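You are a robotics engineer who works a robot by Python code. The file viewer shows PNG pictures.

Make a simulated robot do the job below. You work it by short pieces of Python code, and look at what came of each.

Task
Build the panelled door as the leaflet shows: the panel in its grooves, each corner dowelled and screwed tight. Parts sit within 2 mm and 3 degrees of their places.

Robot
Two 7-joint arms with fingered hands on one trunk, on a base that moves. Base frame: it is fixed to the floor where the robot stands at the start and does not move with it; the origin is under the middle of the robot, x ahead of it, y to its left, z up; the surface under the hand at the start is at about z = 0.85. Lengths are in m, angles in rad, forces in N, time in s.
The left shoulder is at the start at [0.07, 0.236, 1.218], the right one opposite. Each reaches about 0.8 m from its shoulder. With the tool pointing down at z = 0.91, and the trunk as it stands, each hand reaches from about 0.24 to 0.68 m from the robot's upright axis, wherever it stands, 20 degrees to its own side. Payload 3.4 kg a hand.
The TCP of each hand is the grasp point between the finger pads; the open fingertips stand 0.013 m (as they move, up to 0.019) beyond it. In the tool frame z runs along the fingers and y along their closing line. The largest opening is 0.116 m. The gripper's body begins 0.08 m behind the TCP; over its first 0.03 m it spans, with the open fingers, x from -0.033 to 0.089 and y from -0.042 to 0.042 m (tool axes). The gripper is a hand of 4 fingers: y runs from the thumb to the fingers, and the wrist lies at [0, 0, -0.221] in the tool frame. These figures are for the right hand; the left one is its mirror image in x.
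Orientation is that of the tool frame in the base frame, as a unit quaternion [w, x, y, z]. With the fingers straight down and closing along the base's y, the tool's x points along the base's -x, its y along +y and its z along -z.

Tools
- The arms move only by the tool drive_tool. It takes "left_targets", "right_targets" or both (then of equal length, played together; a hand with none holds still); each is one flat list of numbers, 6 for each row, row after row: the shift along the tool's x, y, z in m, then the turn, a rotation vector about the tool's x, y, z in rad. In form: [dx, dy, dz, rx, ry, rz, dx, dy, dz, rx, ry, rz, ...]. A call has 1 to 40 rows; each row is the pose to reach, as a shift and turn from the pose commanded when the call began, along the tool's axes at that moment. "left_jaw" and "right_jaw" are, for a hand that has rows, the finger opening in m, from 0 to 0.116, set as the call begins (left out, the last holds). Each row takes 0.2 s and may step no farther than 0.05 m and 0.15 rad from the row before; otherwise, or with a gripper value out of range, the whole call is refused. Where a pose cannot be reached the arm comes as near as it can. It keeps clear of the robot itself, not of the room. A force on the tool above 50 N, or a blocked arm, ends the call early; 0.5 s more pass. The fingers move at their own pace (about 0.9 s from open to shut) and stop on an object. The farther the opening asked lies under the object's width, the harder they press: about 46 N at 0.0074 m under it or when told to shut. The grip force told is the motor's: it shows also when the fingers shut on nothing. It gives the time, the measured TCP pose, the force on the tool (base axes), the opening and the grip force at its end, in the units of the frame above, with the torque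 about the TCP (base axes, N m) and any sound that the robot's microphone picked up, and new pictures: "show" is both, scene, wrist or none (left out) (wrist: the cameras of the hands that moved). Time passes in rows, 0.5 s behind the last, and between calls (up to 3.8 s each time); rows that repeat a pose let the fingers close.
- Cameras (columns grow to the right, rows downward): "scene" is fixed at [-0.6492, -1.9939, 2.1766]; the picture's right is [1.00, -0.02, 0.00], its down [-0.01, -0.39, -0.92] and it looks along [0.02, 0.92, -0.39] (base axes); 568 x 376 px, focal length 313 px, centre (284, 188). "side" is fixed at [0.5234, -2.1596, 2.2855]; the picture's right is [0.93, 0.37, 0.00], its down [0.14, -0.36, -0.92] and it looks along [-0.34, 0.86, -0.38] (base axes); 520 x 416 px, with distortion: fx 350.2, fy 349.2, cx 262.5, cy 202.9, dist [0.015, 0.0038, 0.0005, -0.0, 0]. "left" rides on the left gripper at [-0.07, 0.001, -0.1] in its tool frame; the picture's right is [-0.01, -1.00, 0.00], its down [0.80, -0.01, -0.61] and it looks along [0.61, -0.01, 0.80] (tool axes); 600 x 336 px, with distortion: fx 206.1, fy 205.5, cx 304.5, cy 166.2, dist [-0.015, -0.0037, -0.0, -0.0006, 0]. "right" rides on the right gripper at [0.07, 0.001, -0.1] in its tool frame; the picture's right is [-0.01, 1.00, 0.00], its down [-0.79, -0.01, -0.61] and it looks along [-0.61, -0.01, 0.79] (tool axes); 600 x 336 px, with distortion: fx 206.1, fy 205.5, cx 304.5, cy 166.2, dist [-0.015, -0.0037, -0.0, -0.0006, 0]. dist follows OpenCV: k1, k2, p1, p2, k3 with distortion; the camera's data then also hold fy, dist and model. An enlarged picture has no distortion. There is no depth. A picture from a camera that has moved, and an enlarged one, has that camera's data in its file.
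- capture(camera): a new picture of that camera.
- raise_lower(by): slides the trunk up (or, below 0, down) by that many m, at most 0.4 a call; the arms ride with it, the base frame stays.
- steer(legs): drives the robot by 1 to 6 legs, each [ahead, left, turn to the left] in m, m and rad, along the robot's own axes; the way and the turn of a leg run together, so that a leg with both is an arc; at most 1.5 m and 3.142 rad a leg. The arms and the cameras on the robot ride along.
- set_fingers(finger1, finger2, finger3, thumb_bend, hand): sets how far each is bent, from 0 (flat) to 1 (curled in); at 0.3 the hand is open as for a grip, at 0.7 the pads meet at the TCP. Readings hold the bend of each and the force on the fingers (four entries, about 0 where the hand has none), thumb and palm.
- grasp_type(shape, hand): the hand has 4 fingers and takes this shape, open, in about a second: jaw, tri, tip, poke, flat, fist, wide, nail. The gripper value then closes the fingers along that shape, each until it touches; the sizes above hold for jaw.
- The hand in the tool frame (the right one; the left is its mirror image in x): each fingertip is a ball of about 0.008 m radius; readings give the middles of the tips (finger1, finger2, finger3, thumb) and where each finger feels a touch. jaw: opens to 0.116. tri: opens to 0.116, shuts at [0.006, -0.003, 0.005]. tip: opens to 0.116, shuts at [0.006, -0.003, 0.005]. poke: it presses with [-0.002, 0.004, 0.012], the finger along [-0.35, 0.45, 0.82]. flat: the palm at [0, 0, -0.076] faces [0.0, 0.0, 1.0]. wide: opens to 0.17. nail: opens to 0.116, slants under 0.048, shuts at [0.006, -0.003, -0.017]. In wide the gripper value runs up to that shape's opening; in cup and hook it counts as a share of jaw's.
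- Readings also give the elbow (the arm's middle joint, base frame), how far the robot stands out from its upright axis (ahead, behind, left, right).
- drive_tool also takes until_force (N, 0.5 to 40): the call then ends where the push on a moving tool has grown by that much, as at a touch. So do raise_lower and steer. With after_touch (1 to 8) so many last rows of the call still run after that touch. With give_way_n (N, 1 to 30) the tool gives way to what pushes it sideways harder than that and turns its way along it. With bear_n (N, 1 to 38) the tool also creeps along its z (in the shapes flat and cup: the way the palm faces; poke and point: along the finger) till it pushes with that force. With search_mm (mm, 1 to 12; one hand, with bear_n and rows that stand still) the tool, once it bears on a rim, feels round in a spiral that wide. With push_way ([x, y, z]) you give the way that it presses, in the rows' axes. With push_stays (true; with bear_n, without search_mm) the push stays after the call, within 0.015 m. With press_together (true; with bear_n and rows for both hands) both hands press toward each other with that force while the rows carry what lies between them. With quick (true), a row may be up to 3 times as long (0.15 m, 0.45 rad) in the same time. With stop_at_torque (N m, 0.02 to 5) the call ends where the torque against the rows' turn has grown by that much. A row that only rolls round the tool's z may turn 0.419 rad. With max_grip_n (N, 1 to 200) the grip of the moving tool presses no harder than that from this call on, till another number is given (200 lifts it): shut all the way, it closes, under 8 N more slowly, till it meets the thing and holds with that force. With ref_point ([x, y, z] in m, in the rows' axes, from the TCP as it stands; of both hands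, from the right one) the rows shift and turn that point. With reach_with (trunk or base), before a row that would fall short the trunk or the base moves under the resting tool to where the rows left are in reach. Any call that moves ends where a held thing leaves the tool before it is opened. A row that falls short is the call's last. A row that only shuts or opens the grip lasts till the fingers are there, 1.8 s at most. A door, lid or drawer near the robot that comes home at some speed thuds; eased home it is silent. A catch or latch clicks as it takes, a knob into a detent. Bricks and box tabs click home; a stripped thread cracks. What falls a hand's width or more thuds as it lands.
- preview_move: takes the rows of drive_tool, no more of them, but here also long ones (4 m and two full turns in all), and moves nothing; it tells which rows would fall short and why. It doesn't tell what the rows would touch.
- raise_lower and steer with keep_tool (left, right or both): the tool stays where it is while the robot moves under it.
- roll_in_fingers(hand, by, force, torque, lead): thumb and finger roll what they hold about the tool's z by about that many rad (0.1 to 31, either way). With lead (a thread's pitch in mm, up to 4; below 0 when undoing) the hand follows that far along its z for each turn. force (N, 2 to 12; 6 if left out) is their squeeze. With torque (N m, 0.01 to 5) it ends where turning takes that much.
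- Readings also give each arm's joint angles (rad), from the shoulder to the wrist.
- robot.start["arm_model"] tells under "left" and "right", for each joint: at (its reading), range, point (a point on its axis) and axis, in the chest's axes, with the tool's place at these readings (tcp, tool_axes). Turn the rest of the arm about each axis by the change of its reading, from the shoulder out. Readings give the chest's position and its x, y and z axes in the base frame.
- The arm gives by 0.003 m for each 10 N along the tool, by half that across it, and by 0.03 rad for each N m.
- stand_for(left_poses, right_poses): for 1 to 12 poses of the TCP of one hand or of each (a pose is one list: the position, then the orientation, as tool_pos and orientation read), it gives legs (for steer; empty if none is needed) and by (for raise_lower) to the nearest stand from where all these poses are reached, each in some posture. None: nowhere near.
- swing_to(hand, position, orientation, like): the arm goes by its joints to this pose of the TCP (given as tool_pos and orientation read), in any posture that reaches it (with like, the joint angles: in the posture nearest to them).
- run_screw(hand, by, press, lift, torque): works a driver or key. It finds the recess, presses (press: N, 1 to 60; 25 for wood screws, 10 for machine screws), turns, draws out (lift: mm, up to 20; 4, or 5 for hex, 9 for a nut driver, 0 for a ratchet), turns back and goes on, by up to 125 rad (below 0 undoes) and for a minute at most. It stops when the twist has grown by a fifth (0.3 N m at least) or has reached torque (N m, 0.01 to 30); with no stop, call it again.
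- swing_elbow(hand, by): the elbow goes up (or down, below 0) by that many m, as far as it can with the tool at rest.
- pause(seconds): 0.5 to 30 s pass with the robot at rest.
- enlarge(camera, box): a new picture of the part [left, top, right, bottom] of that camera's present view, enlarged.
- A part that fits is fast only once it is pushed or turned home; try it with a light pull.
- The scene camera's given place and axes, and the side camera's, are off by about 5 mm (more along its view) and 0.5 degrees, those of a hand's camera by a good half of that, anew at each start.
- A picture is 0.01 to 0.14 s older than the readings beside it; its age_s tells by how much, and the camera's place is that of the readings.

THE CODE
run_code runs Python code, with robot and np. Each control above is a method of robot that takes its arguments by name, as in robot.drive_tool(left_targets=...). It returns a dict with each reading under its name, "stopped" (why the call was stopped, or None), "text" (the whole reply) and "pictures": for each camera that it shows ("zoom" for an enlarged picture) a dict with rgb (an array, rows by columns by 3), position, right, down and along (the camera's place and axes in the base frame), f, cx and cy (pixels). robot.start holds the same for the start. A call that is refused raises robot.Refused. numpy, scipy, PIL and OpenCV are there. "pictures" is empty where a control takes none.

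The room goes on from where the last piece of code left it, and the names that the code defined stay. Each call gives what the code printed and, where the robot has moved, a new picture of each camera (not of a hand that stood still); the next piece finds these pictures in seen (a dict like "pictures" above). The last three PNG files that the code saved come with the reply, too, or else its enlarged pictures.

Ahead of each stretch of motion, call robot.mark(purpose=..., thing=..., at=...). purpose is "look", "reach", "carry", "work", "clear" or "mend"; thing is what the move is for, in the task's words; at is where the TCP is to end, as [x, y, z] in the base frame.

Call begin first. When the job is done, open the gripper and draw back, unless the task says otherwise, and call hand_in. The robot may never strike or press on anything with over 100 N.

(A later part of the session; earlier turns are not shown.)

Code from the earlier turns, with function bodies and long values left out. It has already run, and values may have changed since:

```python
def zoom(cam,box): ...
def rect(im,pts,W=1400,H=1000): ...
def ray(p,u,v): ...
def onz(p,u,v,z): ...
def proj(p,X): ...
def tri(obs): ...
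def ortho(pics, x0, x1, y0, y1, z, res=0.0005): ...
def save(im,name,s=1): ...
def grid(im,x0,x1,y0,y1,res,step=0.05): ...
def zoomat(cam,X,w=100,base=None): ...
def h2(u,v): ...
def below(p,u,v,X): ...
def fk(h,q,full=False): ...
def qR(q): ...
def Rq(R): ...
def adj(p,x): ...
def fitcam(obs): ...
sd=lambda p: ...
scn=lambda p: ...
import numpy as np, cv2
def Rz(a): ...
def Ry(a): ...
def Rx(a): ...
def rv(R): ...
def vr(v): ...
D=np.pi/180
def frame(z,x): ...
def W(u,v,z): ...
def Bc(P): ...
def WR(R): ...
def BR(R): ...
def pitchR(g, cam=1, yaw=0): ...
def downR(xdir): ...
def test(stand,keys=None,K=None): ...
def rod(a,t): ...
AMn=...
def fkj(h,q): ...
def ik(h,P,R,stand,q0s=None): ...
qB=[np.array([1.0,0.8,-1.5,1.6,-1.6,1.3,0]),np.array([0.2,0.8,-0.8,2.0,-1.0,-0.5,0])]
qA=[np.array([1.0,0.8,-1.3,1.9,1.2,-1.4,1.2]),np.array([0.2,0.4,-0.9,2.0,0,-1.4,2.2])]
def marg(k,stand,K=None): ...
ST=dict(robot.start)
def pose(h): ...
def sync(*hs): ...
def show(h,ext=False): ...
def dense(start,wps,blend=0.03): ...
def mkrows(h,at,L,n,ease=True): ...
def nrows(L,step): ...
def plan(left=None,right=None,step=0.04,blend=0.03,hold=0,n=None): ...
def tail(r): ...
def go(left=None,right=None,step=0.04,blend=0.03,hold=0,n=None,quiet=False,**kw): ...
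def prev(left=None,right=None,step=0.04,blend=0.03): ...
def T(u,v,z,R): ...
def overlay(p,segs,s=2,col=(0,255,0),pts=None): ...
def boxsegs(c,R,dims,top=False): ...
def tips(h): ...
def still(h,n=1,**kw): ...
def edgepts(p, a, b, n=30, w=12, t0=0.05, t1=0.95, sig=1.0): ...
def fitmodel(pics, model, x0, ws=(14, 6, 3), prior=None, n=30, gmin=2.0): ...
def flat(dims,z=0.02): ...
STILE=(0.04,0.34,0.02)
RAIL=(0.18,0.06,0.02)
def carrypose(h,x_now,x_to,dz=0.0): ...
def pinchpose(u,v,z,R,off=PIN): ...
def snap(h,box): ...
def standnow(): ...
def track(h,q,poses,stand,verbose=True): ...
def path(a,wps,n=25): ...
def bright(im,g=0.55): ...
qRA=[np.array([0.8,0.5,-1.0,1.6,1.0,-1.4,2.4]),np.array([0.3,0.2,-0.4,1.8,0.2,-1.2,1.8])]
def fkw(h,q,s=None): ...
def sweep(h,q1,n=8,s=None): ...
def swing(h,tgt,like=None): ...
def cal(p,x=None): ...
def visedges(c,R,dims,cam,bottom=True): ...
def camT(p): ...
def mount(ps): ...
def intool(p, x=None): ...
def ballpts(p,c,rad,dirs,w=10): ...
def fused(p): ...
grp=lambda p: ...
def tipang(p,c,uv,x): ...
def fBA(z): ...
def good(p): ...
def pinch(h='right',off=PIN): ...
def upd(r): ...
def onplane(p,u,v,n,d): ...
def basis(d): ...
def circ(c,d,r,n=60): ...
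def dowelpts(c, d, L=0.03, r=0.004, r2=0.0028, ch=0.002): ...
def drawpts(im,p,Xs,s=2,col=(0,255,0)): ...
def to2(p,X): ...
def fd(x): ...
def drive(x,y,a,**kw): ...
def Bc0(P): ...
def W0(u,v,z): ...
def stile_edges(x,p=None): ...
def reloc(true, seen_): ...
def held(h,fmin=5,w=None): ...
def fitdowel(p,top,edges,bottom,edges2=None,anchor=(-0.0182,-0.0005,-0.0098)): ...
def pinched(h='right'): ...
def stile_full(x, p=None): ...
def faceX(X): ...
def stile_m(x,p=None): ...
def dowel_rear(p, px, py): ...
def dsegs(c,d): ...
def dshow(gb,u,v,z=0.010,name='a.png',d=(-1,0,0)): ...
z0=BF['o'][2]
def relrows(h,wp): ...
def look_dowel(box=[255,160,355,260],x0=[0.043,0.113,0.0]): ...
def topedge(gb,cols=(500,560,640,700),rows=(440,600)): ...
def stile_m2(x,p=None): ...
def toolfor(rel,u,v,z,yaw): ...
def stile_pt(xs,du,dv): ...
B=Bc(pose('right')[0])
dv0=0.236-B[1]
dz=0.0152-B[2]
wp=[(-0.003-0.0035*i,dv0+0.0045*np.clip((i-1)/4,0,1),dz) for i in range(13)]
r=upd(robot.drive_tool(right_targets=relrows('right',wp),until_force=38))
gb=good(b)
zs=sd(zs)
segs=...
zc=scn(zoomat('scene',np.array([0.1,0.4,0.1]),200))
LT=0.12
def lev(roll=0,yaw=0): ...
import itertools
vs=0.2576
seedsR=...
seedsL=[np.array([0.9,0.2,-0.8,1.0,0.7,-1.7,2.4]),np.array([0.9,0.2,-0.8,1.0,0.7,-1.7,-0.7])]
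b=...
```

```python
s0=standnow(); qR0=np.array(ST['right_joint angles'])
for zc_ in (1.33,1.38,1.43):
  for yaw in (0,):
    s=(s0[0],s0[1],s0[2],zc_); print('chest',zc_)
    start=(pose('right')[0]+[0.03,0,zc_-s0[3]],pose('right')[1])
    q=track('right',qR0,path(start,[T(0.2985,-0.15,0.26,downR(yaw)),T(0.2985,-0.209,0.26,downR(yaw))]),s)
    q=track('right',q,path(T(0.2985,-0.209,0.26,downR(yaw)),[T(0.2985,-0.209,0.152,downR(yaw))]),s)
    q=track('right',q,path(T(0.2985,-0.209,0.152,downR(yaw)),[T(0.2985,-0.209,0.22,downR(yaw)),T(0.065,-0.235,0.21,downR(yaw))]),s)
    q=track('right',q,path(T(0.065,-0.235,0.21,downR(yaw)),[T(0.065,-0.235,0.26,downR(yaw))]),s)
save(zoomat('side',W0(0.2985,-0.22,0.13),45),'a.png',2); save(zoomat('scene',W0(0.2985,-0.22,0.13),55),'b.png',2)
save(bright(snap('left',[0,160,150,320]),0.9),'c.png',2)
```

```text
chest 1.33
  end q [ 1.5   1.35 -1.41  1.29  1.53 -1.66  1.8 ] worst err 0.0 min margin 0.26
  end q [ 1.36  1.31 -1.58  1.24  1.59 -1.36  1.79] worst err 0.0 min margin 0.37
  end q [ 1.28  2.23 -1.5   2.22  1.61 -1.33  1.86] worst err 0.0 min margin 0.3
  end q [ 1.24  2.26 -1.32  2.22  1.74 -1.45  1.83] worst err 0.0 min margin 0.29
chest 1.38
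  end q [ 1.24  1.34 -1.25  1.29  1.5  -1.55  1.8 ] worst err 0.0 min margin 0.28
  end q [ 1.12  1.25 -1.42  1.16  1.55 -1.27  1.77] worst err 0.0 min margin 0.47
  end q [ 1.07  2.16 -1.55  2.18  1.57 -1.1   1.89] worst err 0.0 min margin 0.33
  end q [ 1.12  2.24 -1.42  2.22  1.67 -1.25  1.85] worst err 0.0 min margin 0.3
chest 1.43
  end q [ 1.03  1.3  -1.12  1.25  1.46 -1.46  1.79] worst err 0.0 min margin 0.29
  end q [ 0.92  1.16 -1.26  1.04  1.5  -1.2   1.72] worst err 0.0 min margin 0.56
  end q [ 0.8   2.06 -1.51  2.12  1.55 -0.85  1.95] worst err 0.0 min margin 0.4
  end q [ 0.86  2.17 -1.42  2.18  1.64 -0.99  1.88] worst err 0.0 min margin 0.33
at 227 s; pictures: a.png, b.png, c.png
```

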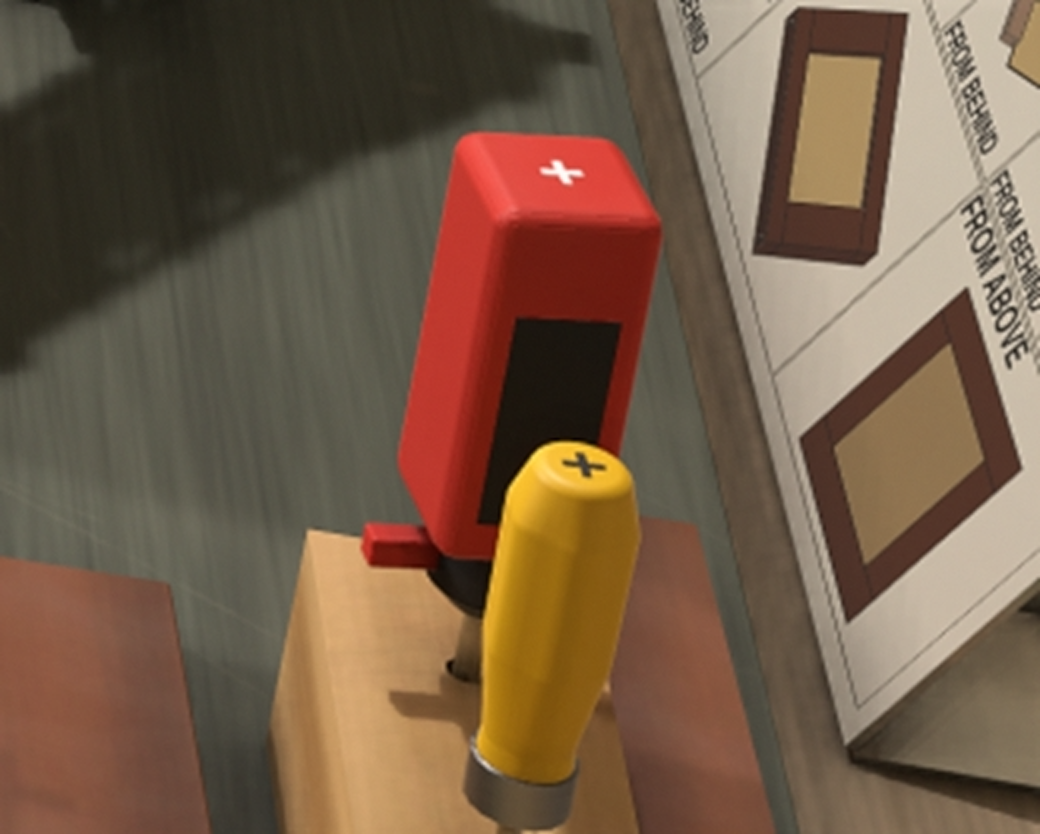

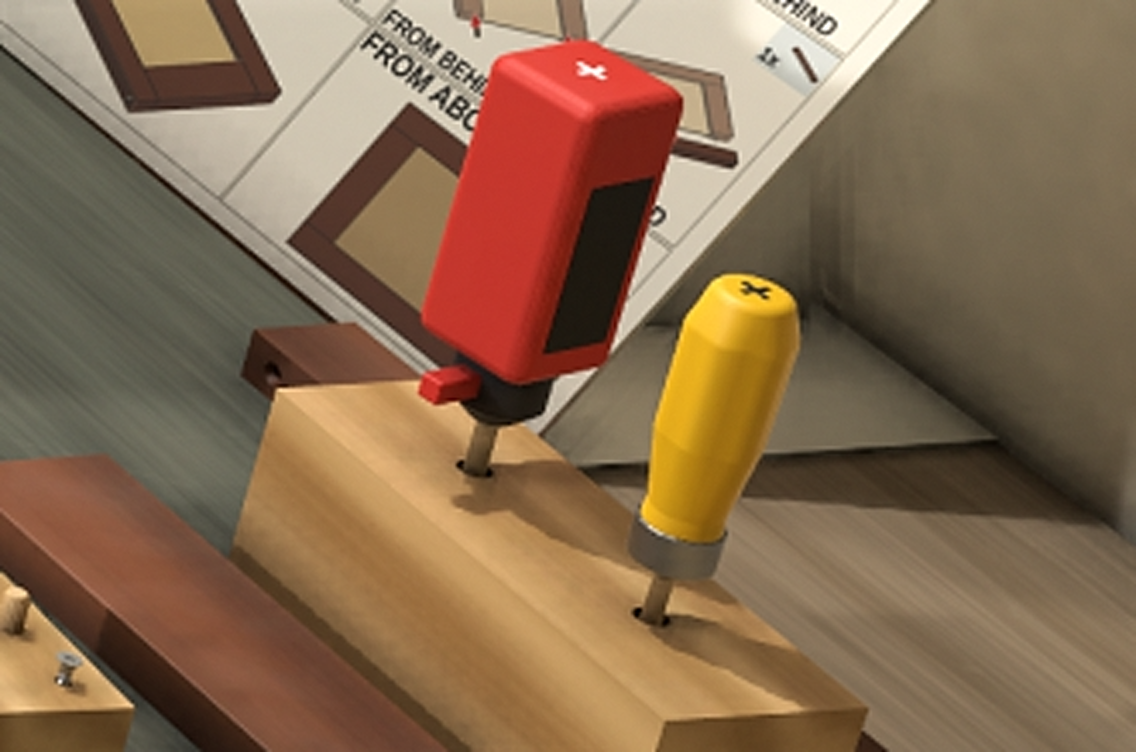

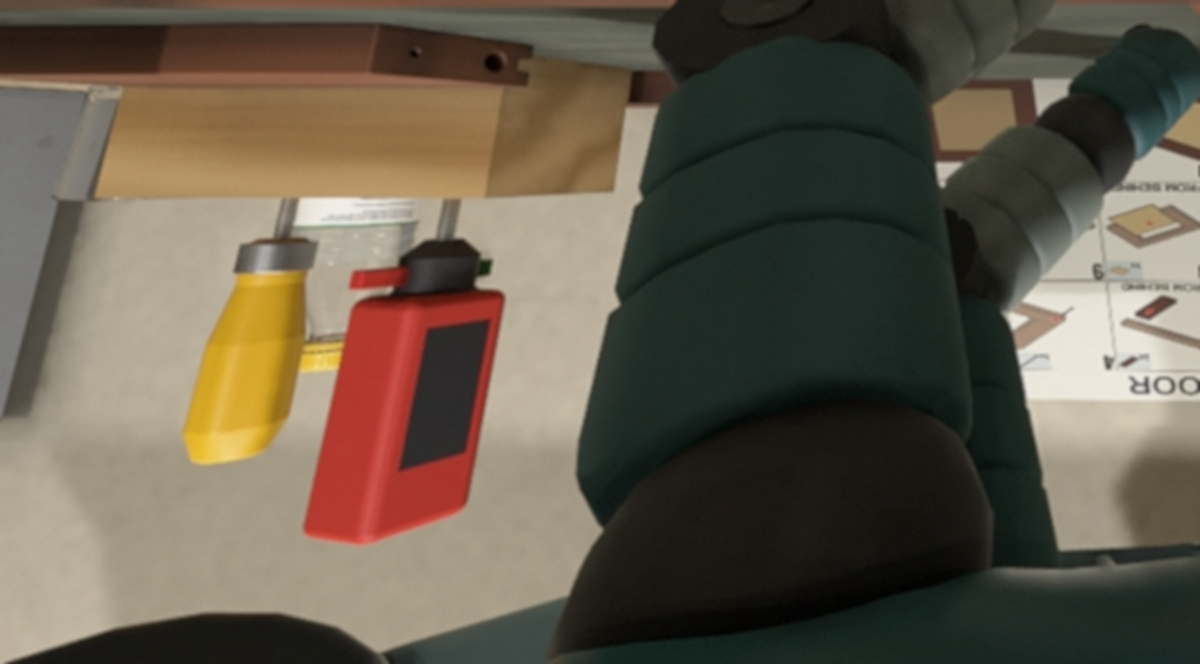

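```python
robot.mark(purpose='clear',thing='first rail',at=list(W(0.275,0.238,0.17)))
sync()
rw=[(0.008,0,0),(0.018,0,0),(0.028,0,0),(0.036,0,0.002),(0.038,0,0.006)]
lw=[(0,0,0),(0,0,0),(0,0,0),(-0.005,0,0.002),(-0.012,0,0.006)]
r=upd(robot.drive_tool(right_targets=relrows('right',rw),left_targets=relrows('left',lw))); sync(); show('right'); show('left')
r=upd(robot.raise_lower(by=0.15)); sync(); show('right'); show('left'); print(ST['chest position'],tail(r))
full=snap('right',[0,0,600,336]); gf_=good(full)
def Lmodel(x,p=None):
    # x: stile u,v,yaw ; rail du (gap), dv, dyaw
    R_=Rz(x[2]); c=np.array([x[0],x[1],0]); cr=c+R_@[0.11+x[3],0.14+x[4],0]
    S=boxsegs(W(x[0],x[1],0.01),WR(R_),STILE,top=True); S2=boxsegs(W(cr[0],cr[1],0.01),WR(Rz(x[2]+x[5])),RAIL,top=True)
    return S+S2
xl=fitmodel([gf_],Lmodel,[0.04,0.10,-0.02,0,0,0],ws=(12,6,3,2),prior=[1,1,1,0.003,0.003,0.03])
save(overlay(gf_,Lmodel(xl),2),'b.png')
uv=proj(gf_,W(0.065,0.24,0.02)); b=snap('right',[uv[0]-45,uv[1]-28,uv[0]+45,uv[1]+22]); gb=good(b); save(bright(gb,0.8),'a.png',2)
```

```text
right B [0.2803 0.2395 0.0214] z [-0.01   0.002 -1.   ] x [ 1.     0.009 -0.01 ] F [-1.5  0.5 -0.3] T [-0.02 -0.04  0.  ] w 0.011 gf 0.0 q [ 0.96  0.16 -0.81  1.05  0.73 -1.72  2.44]
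left B [0.013  0.2348 0.0311] z [ 0.705 -0.002 -0.709] x [ 0.709 -0.003  0.705] F [-0.2  0.  -0.3] T [0.   0.03 0.02] w 0.0285 gf 0.0 q [ 1.01  0.28 -1.93  2.27  0.07 -1.73  0.17]
right B [0.2797 0.2399 0.1717] z [-0.01   0.002 -1.   ] x [ 1.     0.009 -0.01 ] F [-0.3 -0.2  0.4] T [ 0.02 -0.01 -0.02] w 0.011 gf 0.1 q [ 0.96  0.16 -0.82  1.05  0.74 -1.72  2.44]
left B [0.013  0.2366 0.1807] z [ 0.704 -0.    -0.71 ] x [ 0.71  -0.004  0.704] F [-0.  -0.2 -0.4] T [-0.02  0.03  0.  ] w 0.0289 gf 0.1 q [ 1.01  0.28 -1.93  2.27  0.07 -1.73  0.17]
[0.1293, 0.1513, 1.3826] stops so far: 1, the hardest at 51 N
fit [ 0.0393  0.1043 -0.041  -0.0007  0.002   0.0221] n 139 inl 125 med 0.27
at 231 s; pictures: scene, right, left, side, b.png, a.png
```

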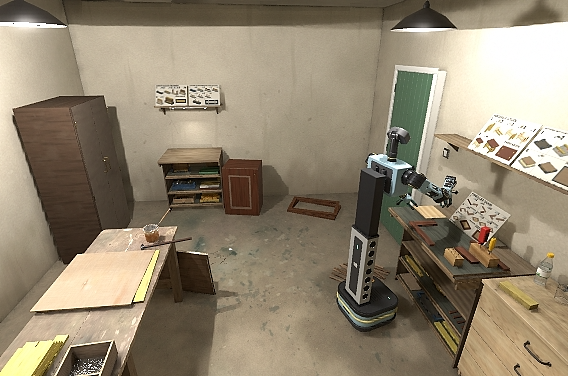

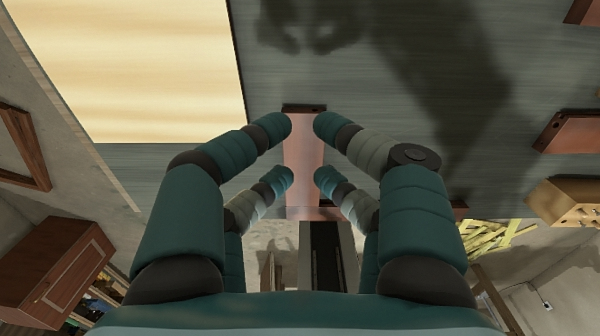

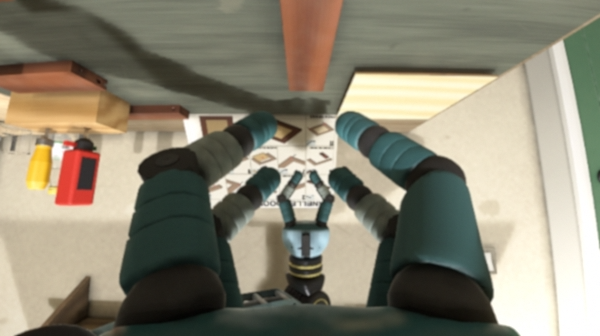

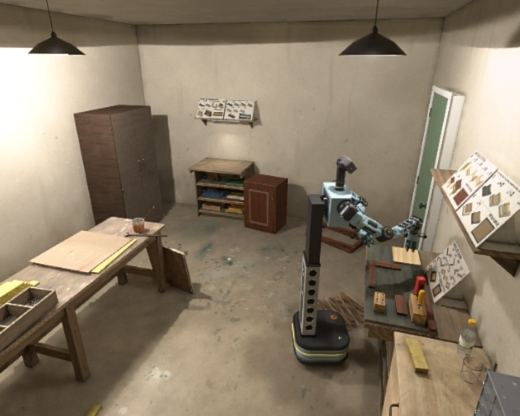

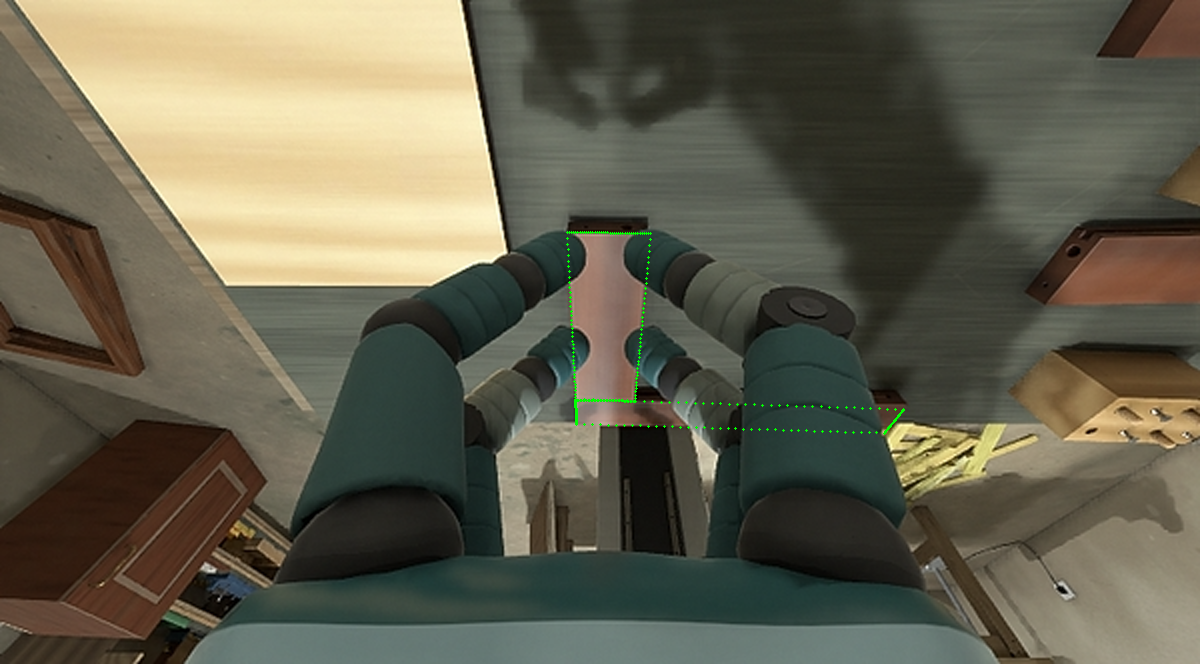

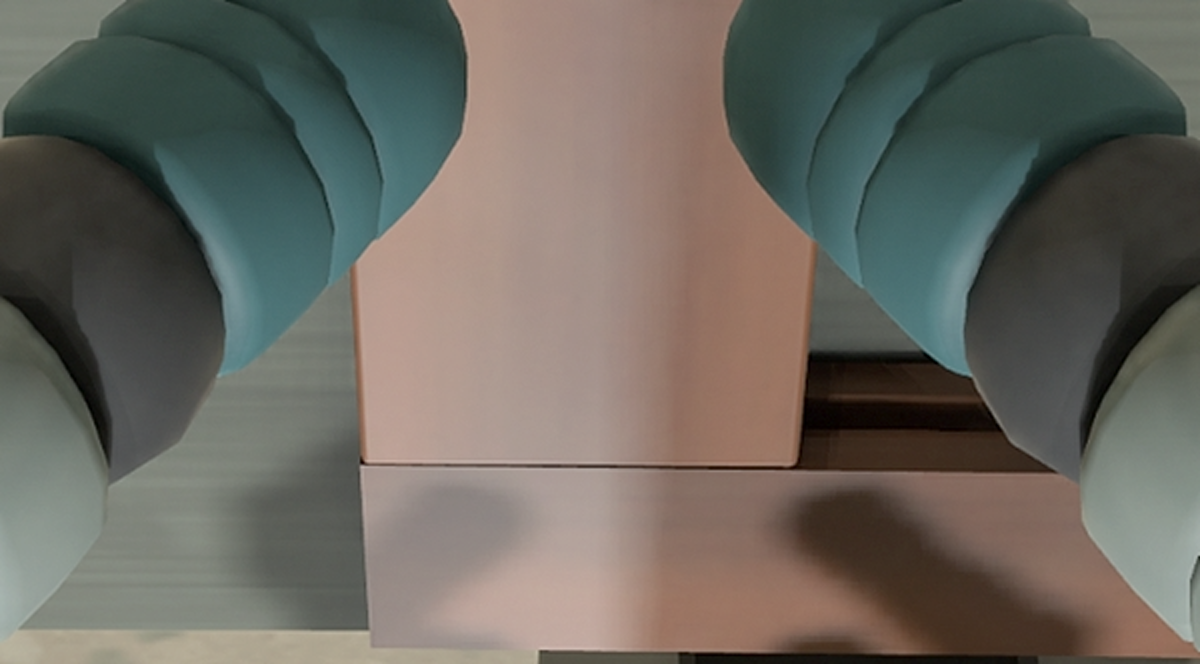

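```python
robot.mark(purpose='reach',thing='electric driver',at=list(W(0.2985,-0.209,0.1525)))
r=go(right=[T(0.29,0.0,0.25,downR(0)),T(0.2985,-0.209,0.265,downR(0))],step=0.04,blend=0.06,right_jaw=0.066)
show('right',1)
full=snap('right',[0,0,600,336]); gf_=good(full); save(bright(gf_,0.8),'b.png',2)
b=snap('right',[220,70,390,230]); gb=good(b); save(bright(gb,0.8),'a.png',2)
```

```text
right B [ 0.2983 -0.2098  0.267 ] z [ 0.  0. -1.] x [ 1.    -0.001  0.   ] F [-0.2  0.5 -1.4] T [-0.02  0.01 -0.05] w 0.066 gf 0.1 q [ 0.68  1.22 -0.45  1.33  1.24 -1.74  1.78]
   err mm [-0.2 -0.8  2. ] rot [ 0.     0.    -0.001]
stopped: None | right joints allow a turn about the tool's z of: [1.222, -4.712] | stops so far: 1, the hardest at 51 N
right B [ 0.2983 -0.2098  0.267 ] z [ 0.  0. -1.] x [ 1.    -0.001  0.   ] F [-0.2  0.5 -1.4] T [-0.02  0.01 -0.05] w 0.066 gf 0.1 q [ 0.68  1.22 -0.45  1.33  1.24 -1.74  1.78]
   tips [[0.0189, 0.0413, 0.0052], [-0.0195, 0.0407, 0.0055], [-0.0193, -0.041, 0.005], [0.0174, -0.0414, 0.0048]] bend [0.47, 0.47, 0.48, 0.47] ff [0.1, 0.0, 0.0, 0.0, 0.0, 0.1]
at 235 s; pictures: scene, right, side, b.png, a.png
```

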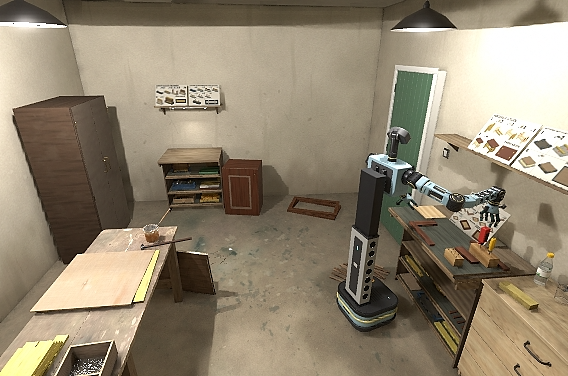

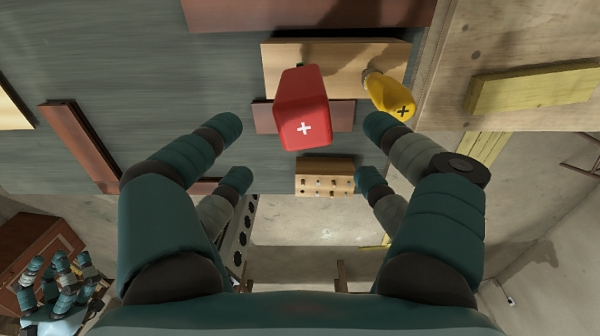

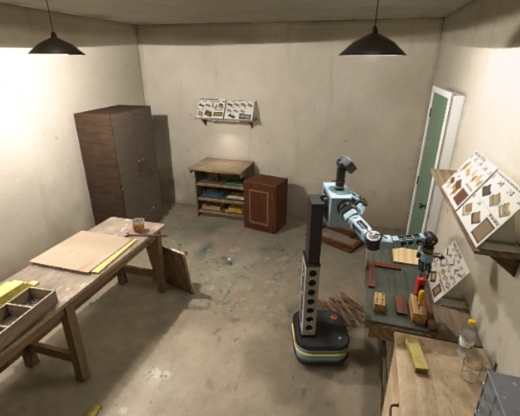

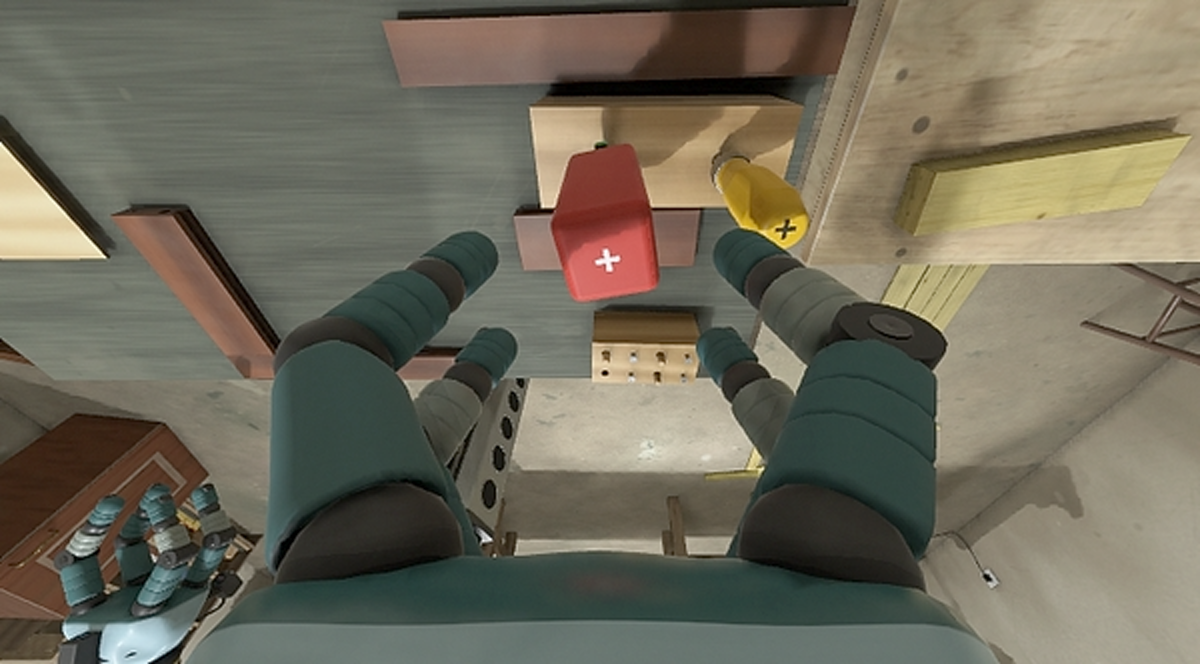

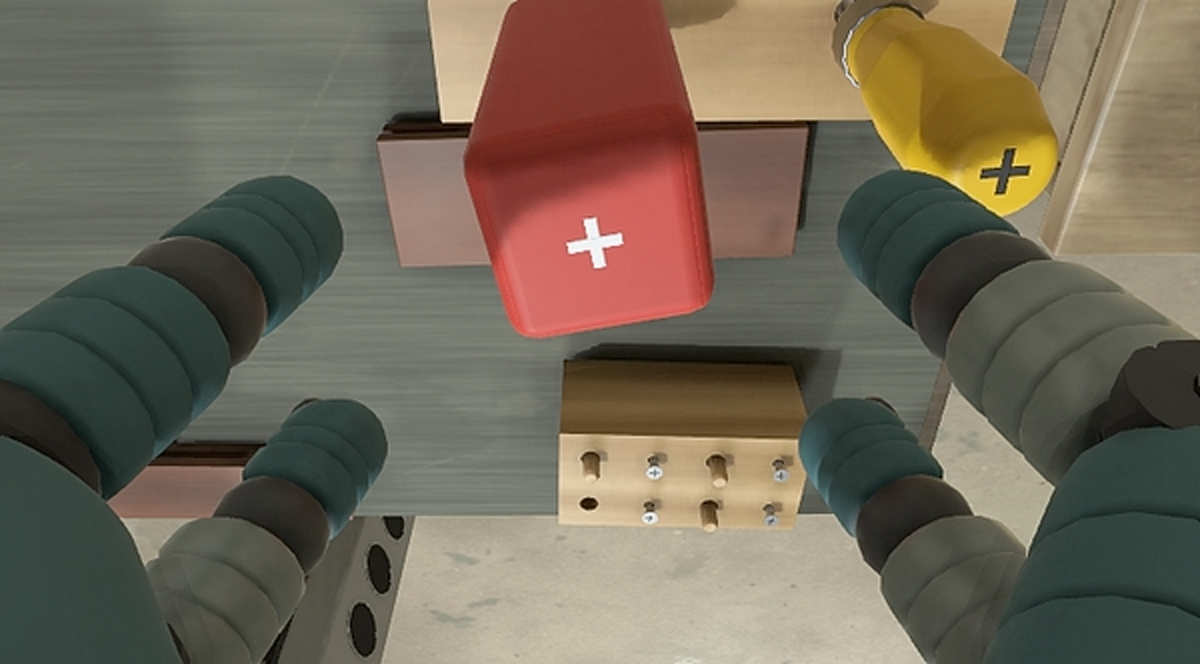

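```python
zs=sd(zoomat('side',W0(0.2985,-0.22,0.15),60)); save(zs,'a.png',2)
zc=scn(zoomat('scene',W0(0.2985,-0.22,0.15),70)); save(zc,'b.png',2)
for z in (0.2265,):
    c=Bc(onz(gb,*h2(594,243),z0+z)); print('centre',c)
    for nm,pts_ in dict(near=[(545,336),(690,314)],left=[(470,195),(508,315)],right=[(699,155),(712,275)]).items():
        Q=np.array([Bc(onz(gb,*h2(*p_),z0+z-0.004)) for p_ in pts_]); d=Q[1]-Q[0]; d/=np.linalg.norm(d); n=np.array([-d[1],d[0],0])
        print(nm,Q.round(4).tolist(),'dir',np.degrees(np.arctan2(d[1],d[0])).round(1),'dist',((Q[0]-c)@n).round(4))
b3=snap('right',[270,50,345,110]); g3=good(b3); save(bright(g3,0.8),'c.png',2)
```

```text
centre [ 0.2979 -0.2093  0.2265]
near [[0.2751, -0.1991, 0.2225], [0.2801, -0.2282, 0.2225]] dir -80.2 dist -0.0207
left [[0.3056, -0.1869, 0.2225], [0.2801, -0.192, 0.2225]] dir -168.7 dist -0.0205
right [[0.3128, -0.2278, 0.2225], [0.2889, -0.2319, 0.2225]] dir -170.3 dist 0.0208
at 235 s; pictures: a.png, b.png, c.png
```

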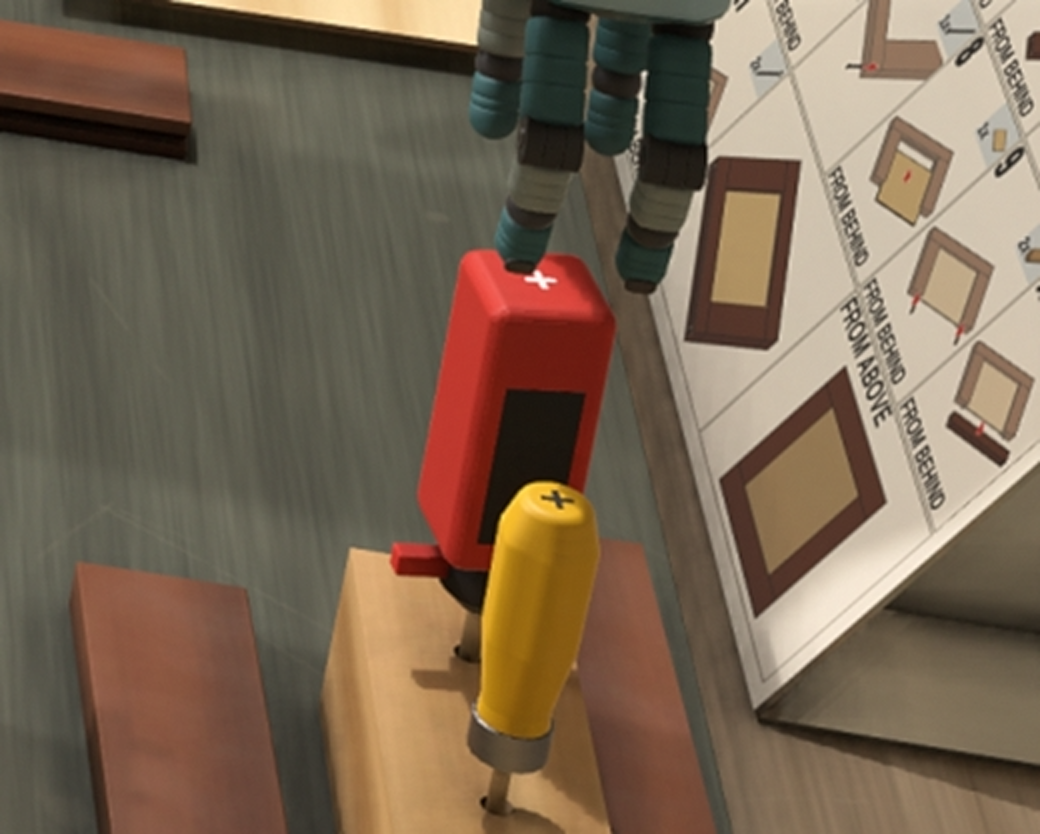

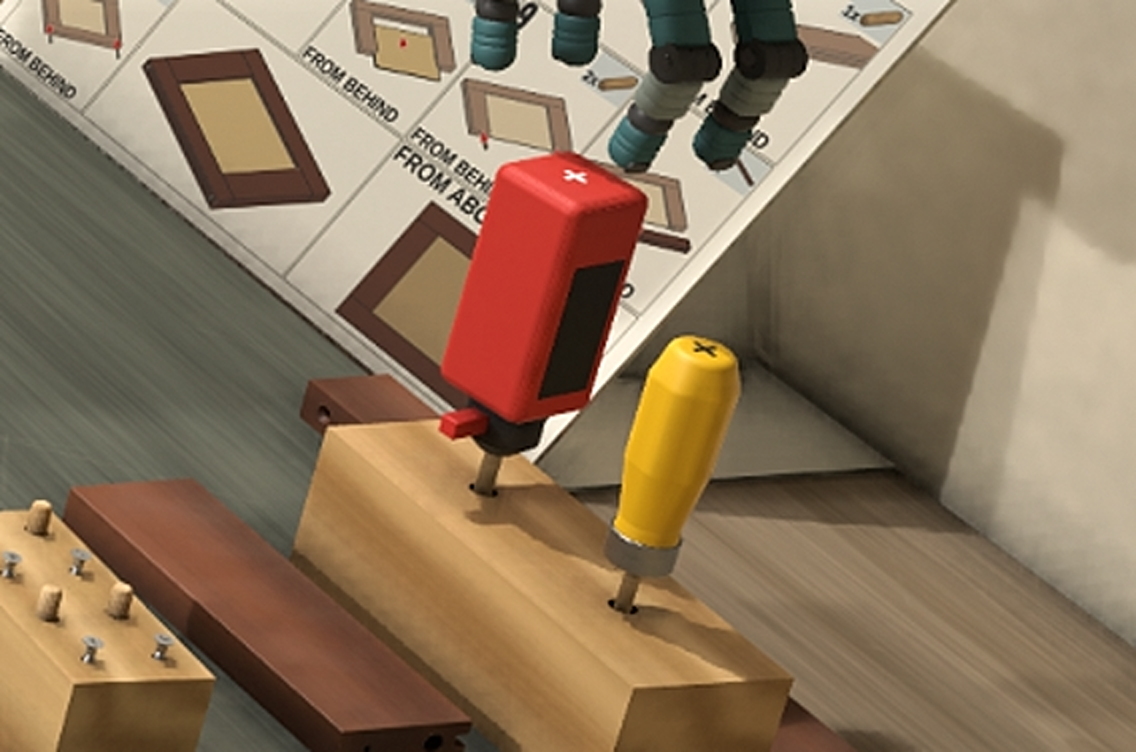

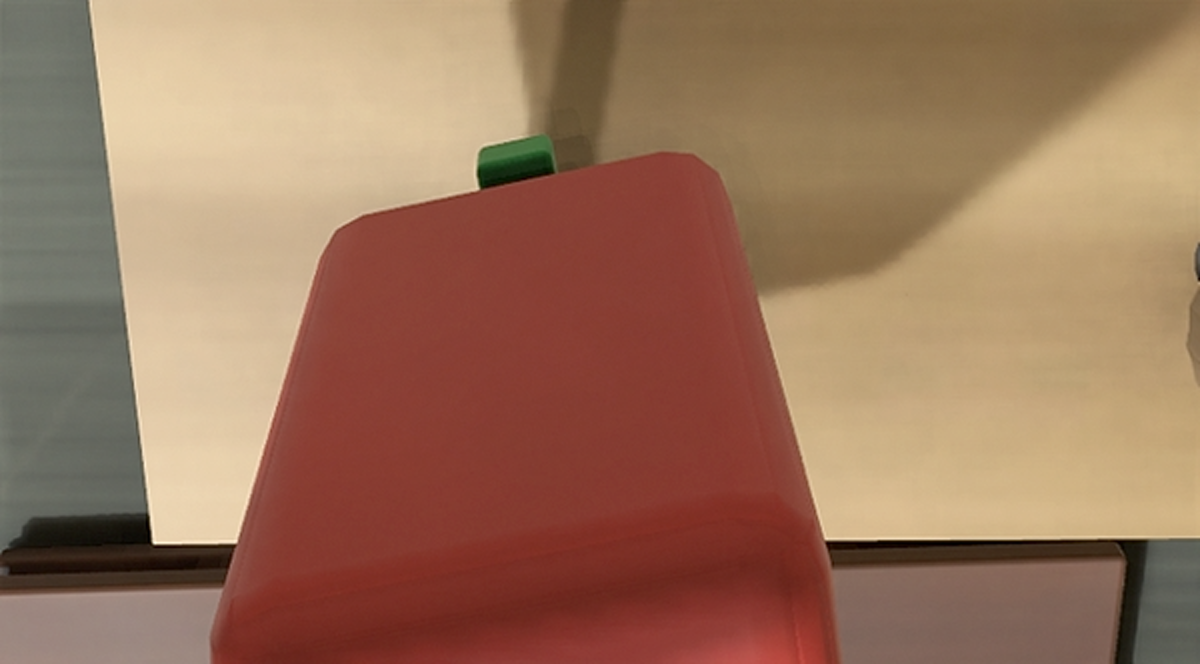

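```python
Xt,e=tri([(zs,*h2(540,280)),(zc,*h2(575,176))]); print(Bc0(Xt),e)
Xh,e=tri([(zs,*h2(467,653)),(zc,*h2(483,489))]); print(Bc0(Xh),e)
Xs,e=tri([(zs,*h2(469,645)),(zc,*h2(484,487))]); print('shaft at hole',Bc0(Xs),e)
Xy,e=tri([(zs,*h2(557,499)),(zc,*h2(705,348))]); print('yellow top',Bc0(Xy),e)
Xy,e=tri([(zs,*h2(497,805)),(zc,*h2(623,607))]); print('yellow hole',Bc0(Xy),e)
for nm,p_ in dict(farleft=(532,106),farright=(803,103),nearleft=(541,207)).items(): print(nm,Bc(onz(gf_,*h2(*p_),z0+0.070)))
print('body bottom far edge',Bc(onz(g3,*h2(520,180),z0+0.114)))
for nm,p_ in dict(fm=(654,472),nm=(650,517),fr=(781,474),nr=(771,519)).items(): print('screw',nm,Bc(onz(gb,*h2(*p_),z0+0.070)))
for nm,p_ in dict(fl=(592,474),fr=(720,480),nr=(711,524)).items(): print('dowel',nm,Bc(onz(gb,*h2(*p_),z0+0.075)))
print('empty hole',Bc(onz(gb,*h2(588,504),z0+0.0609)))
```

```text
[ 0.2966 -0.2114  0.2266] [np.float64(0.0001426875817730651), np.float64(0.00014268758177290997)]
[ 0.2977 -0.2104  0.0718] [np.float64(5.2377733262486974e-05), np.float64(5.2377733262311354e-05)]
shaft at hole [ 0.298  -0.2098  0.0736] [np.float64(0.0009492171194460486), np.float64(0.0009492171194462195)]
yellow top [ 0.2971 -0.2967  0.1969] [np.float64(4.3052097840492856e-05), np.float64(4.30520978404533e-05)]
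yellow hole [ 0.2988 -0.2942  0.0707] [np.float64(0.00048497288398974655), np.float64(0.00048497288398939776)]
farleft [ 0.3369 -0.1565  0.07  ]
farright [ 0.3374 -0.3442  0.07  ]
nearleft [ 0.2663 -0.1543  0.07  ]
body bottom far edge [ 0.3183 -0.2052  0.114 ]
screw fm [ 0.0988 -0.2349  0.07  ]
screw nm [ 0.0689 -0.234   0.07  ]
screw fr [ 0.0972 -0.295   0.07  ]
screw nr [ 0.0671 -0.2938  0.07  ]
dowel fl [ 0.1023 -0.2058  0.075 ]
dowel fr [ 0.0981 -0.2656  0.075 ]
dowel nr [ 0.069  -0.2635  0.075 ]
empty hole [ 0.069  -0.2033  0.0609]
at 235 s; pictures: none, as the robot has not moved
```

```python
DY=55.2*D; DP=np.array([0.2983,-0.2093])
r=go(right=[T(DP[0],DP[1],0.245,downR(DY))],step=0.03,right_jaw=0.05)
P,R=pose('right'); B=Bc(P); print(B)
b=snap('right',[220,70,390,230]); gb=good(b); save(overlay(gb,boxsegs(W(0.2979,-0.2093,0.2265-0.055),WR(Rz(10.2*D)),(0.042,0.042,0.11)),2),'a.png')
```

```text
right B [ 0.2963 -0.2095  0.2458] z [-0.001 -0.003 -1.   ] x [ 0.57   0.822 -0.003] F [ 1.  -0.2  0.4] T [-0.01  0.02  0.01] w 0.0494 gf 0.0 q [ 0.69  1.24 -0.55  1.32  1.28 -1.67  0.83]
   err mm [-2.  -0.2  0.8] rot [-0.003  0.001  0.001]
stopped: None | right joints allow a turn about the tool's z of: [2.443, -3.84] | stops so far: 1, the hardest at 51 N
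[ 0.2963 -0.2095  0.2458]
at 238 s; pictures: scene, right, side, a.png
```

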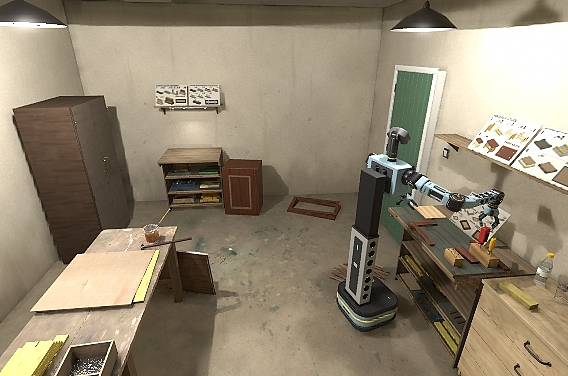

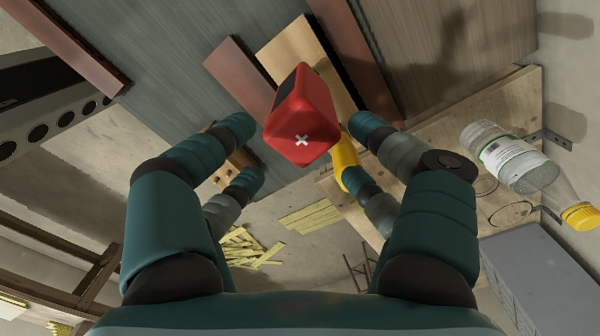

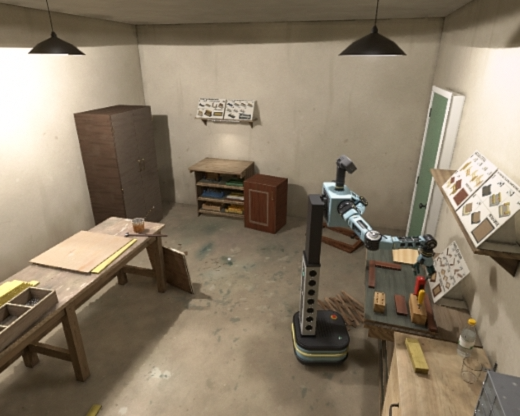

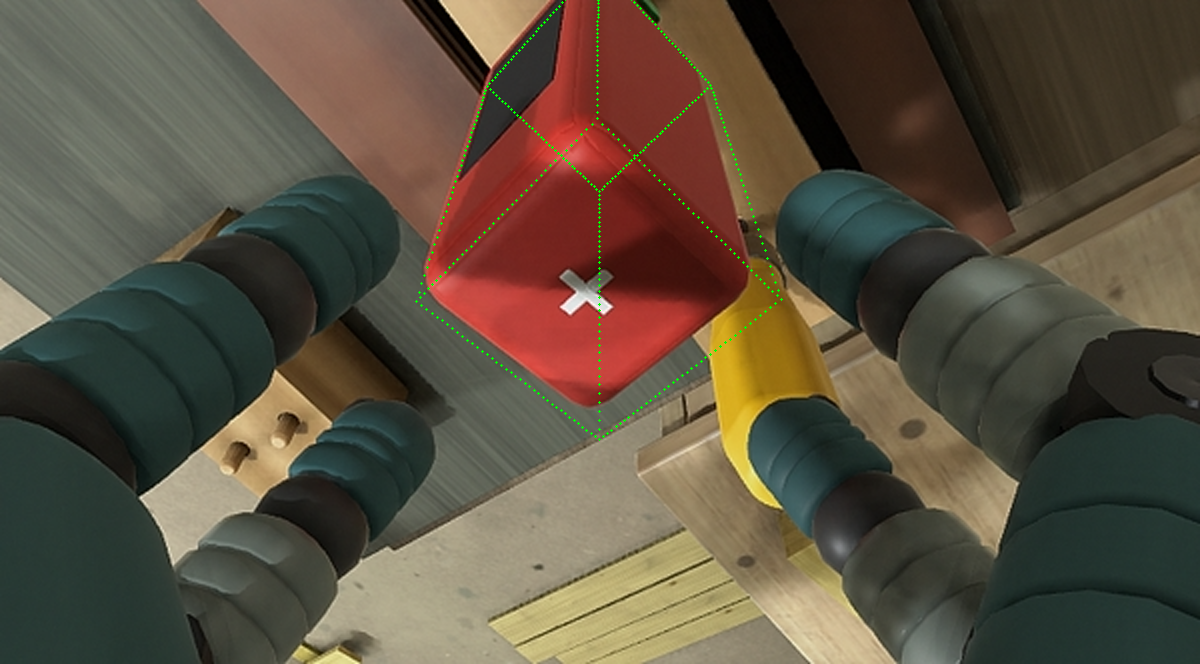

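```python
c=Bc(onz(gb,*h2(587,292),z0+0.2265)); print(c)
sync('right')
r=go(right=[T(c[0]+0.0005,c[1],0.225,downR(DY)),T(c[0]+0.0005,c[1],0.166,downR(DY))],step=0.02,blend=0.005)
P,R=pose('right'); B=Bc(P); F=np.array(ST['right_contact_force'])
assert np.linalg.norm(F)<3
sync('right')
r=upd(robot.drive_tool(right_targets=relrows('right',[(c[0]-B[0],c[1]-B[1],-0.004*(i+1)) for i in range(6)]),until_force=4)); sync('right'); show('right',1); print(tail(r))
save(zoomat('side',W0(0.2985,-0.22,0.17),60),'a.png',2); save(zoomat('scene',W0(0.2985,-0.22,0.17),70),'b.png',2)
```

```text
[ 0.2973 -0.2071  0.2265]
right B [ 0.298  -0.2058  0.1677] z [-0.001 -0.003 -1.   ] x [ 0.57   0.822 -0.003] F [-0.4  0.5 -1.4] T [-0.01  0.   -0.01] w 0.0494 gf 0.1 q [ 0.59  1.16 -0.59  1.23  1.23 -1.5   0.8 ]
   err mm [0.2 1.2 1.7] rot [-0.003  0.001  0.001]
stopped: None | right joints allow a turn about the tool's z of: [2.269, -3.84] | stops so far: 1, the hardest at 51 N
right B [ 0.297  -0.2074  0.1452] z [-0.001 -0.003 -1.   ] x [ 0.57   0.822 -0.003] F [-0.   0.6  2.7] T [0.   0.01 0.04] w 0.0494 gf 0.0 q [ 0.57  1.13 -0.6   1.19  1.22 -1.45  0.78]
   tips [[0.0197, 0.0335, 0.0052], [-0.0183, 0.0329, 0.0047], [-0.0189, -0.0329, 0.0043], [0.0179, -0.0327, 0.0053]] bend [0.53, 0.53, 0.53, 0.53] ff [0.1, 0.1, 0.1, 0.0, 0.1, 1.9]
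right joints allow a turn about the tool's z of: [2.269, -3.665] | stops so far: 1, the hardest at 51 N | stopped in row 6 (right hand): the force on the tool changed by as much as was asked; the commanded pose now lies on the row's line, as far along as the tool got
at 242 s; pictures: scene, right, side, a.png, b.png
```

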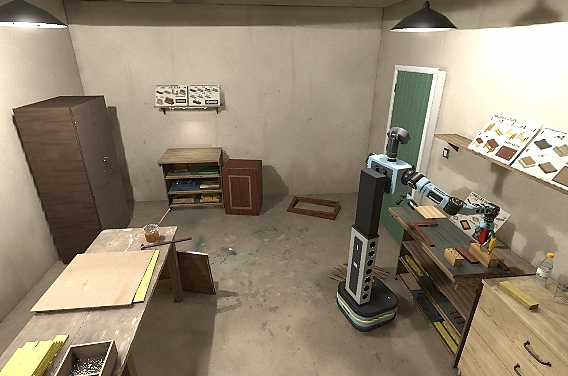

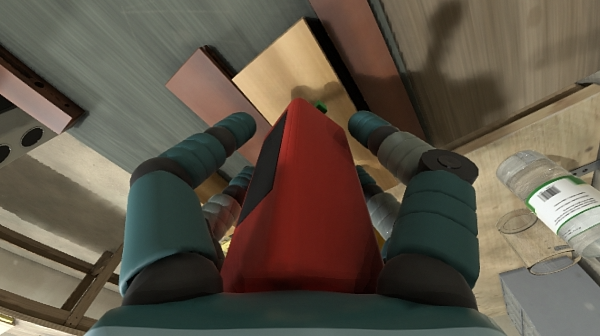

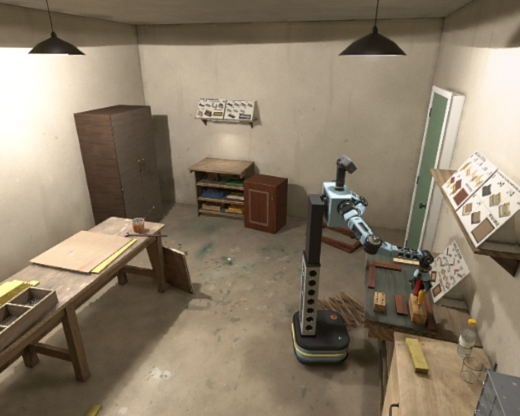

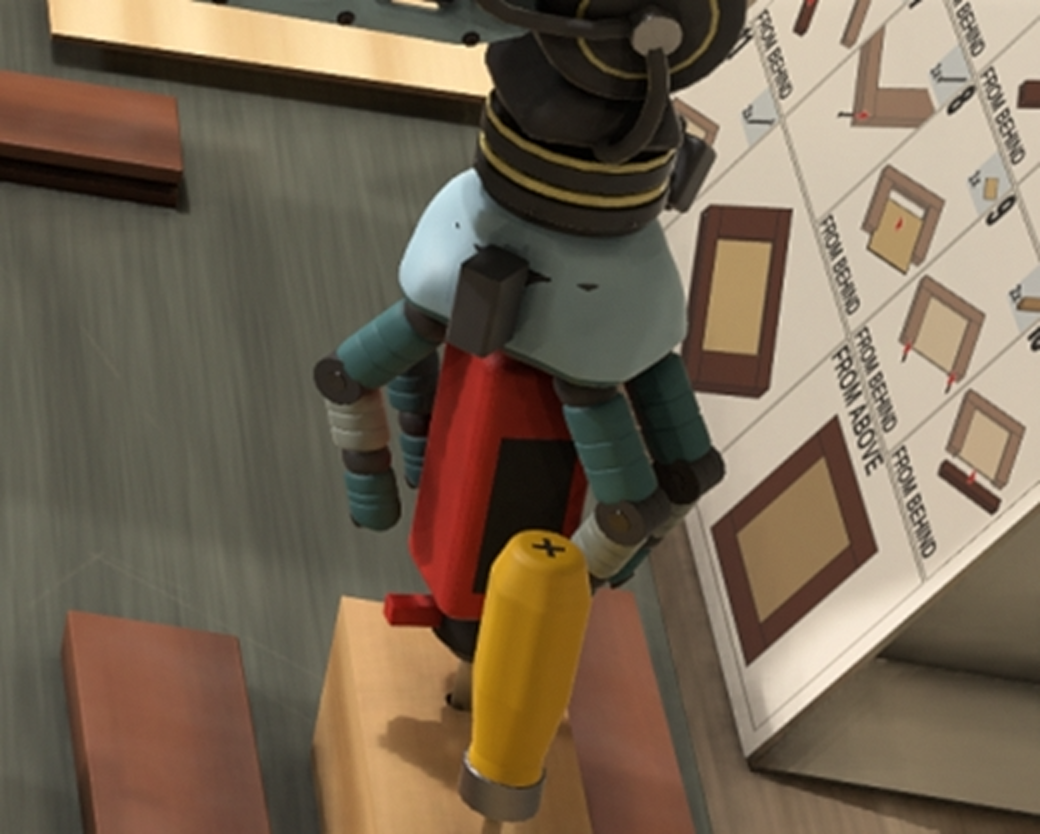

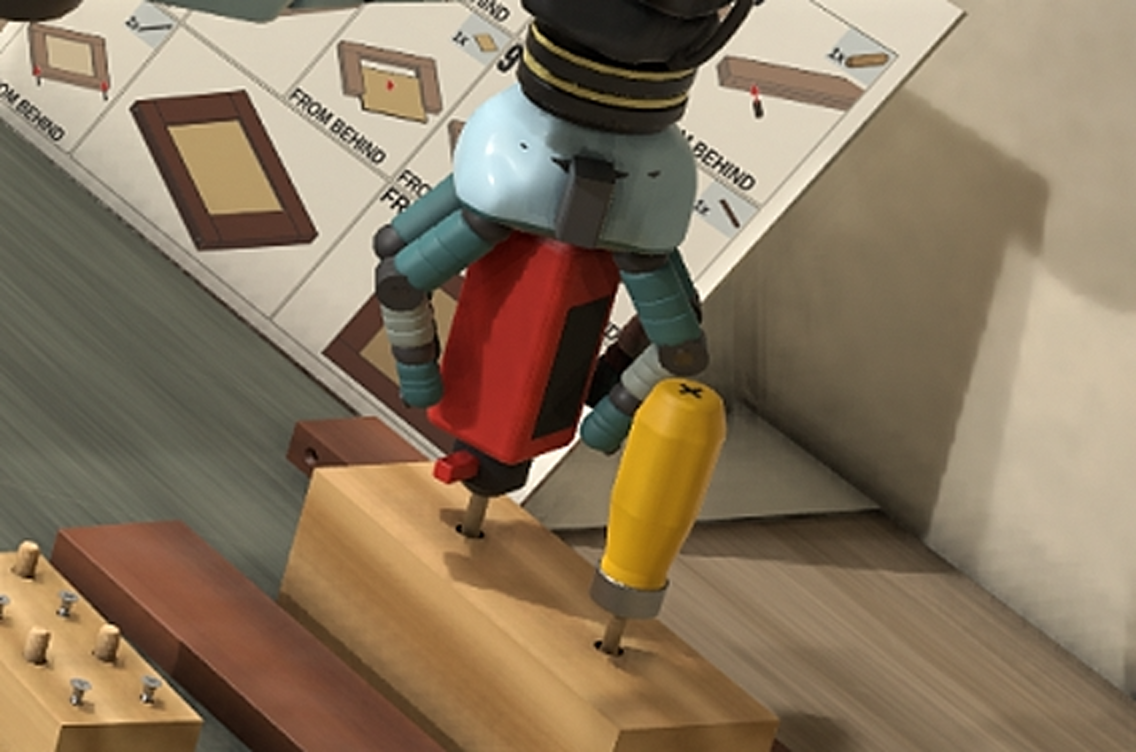

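```python
r=still('right',4,right_jaw=0.0,max_grip_n=200); sync('right'); held('right',15)
DRV_PICK=pose('right'); print(Bc(DRV_PICK[0]))
b=snap('right',[240,60,370,170]); gb=good(b); save(bright(gb,0.8),'a.png',2)
save(zoomat('scene',W0(0.2985,-0.22,0.15),60),'b.png',2)
```

```text
right B [ 0.2962 -0.2083  0.1444] z [-0.002 -0.005 -1.   ] x [ 0.57   0.822 -0.005] F [-0.3 -0.7 -0.3] T [-0.06  0.03 -0.01] w 0.0235 gf 32.9 q [ 0.56  1.13 -0.6   1.19  1.22 -1.45  0.79]
   tips [[0.0187, 0.0182, 0.0043], [-0.0187, 0.0177, 0.0042], [-0.0191, -0.0168, 0.0043], [0.0178, -0.0164, 0.0032]] bend [0.63, 0.64, 0.64, 0.62] ff [29.9, 31.3, 25.3, 0.1, 29.1, 5.4]
stopped: None | right joints allow a turn about the tool's z of: [2.269, -3.665] | stops so far: 1, the hardest at 51 N
held True [29.9 31.3 25.3 29.1] 0.0235
[ 0.2962 -0.2083  0.1444]
at 245 s; pictures: scene, right, side, a.png, b.png
```

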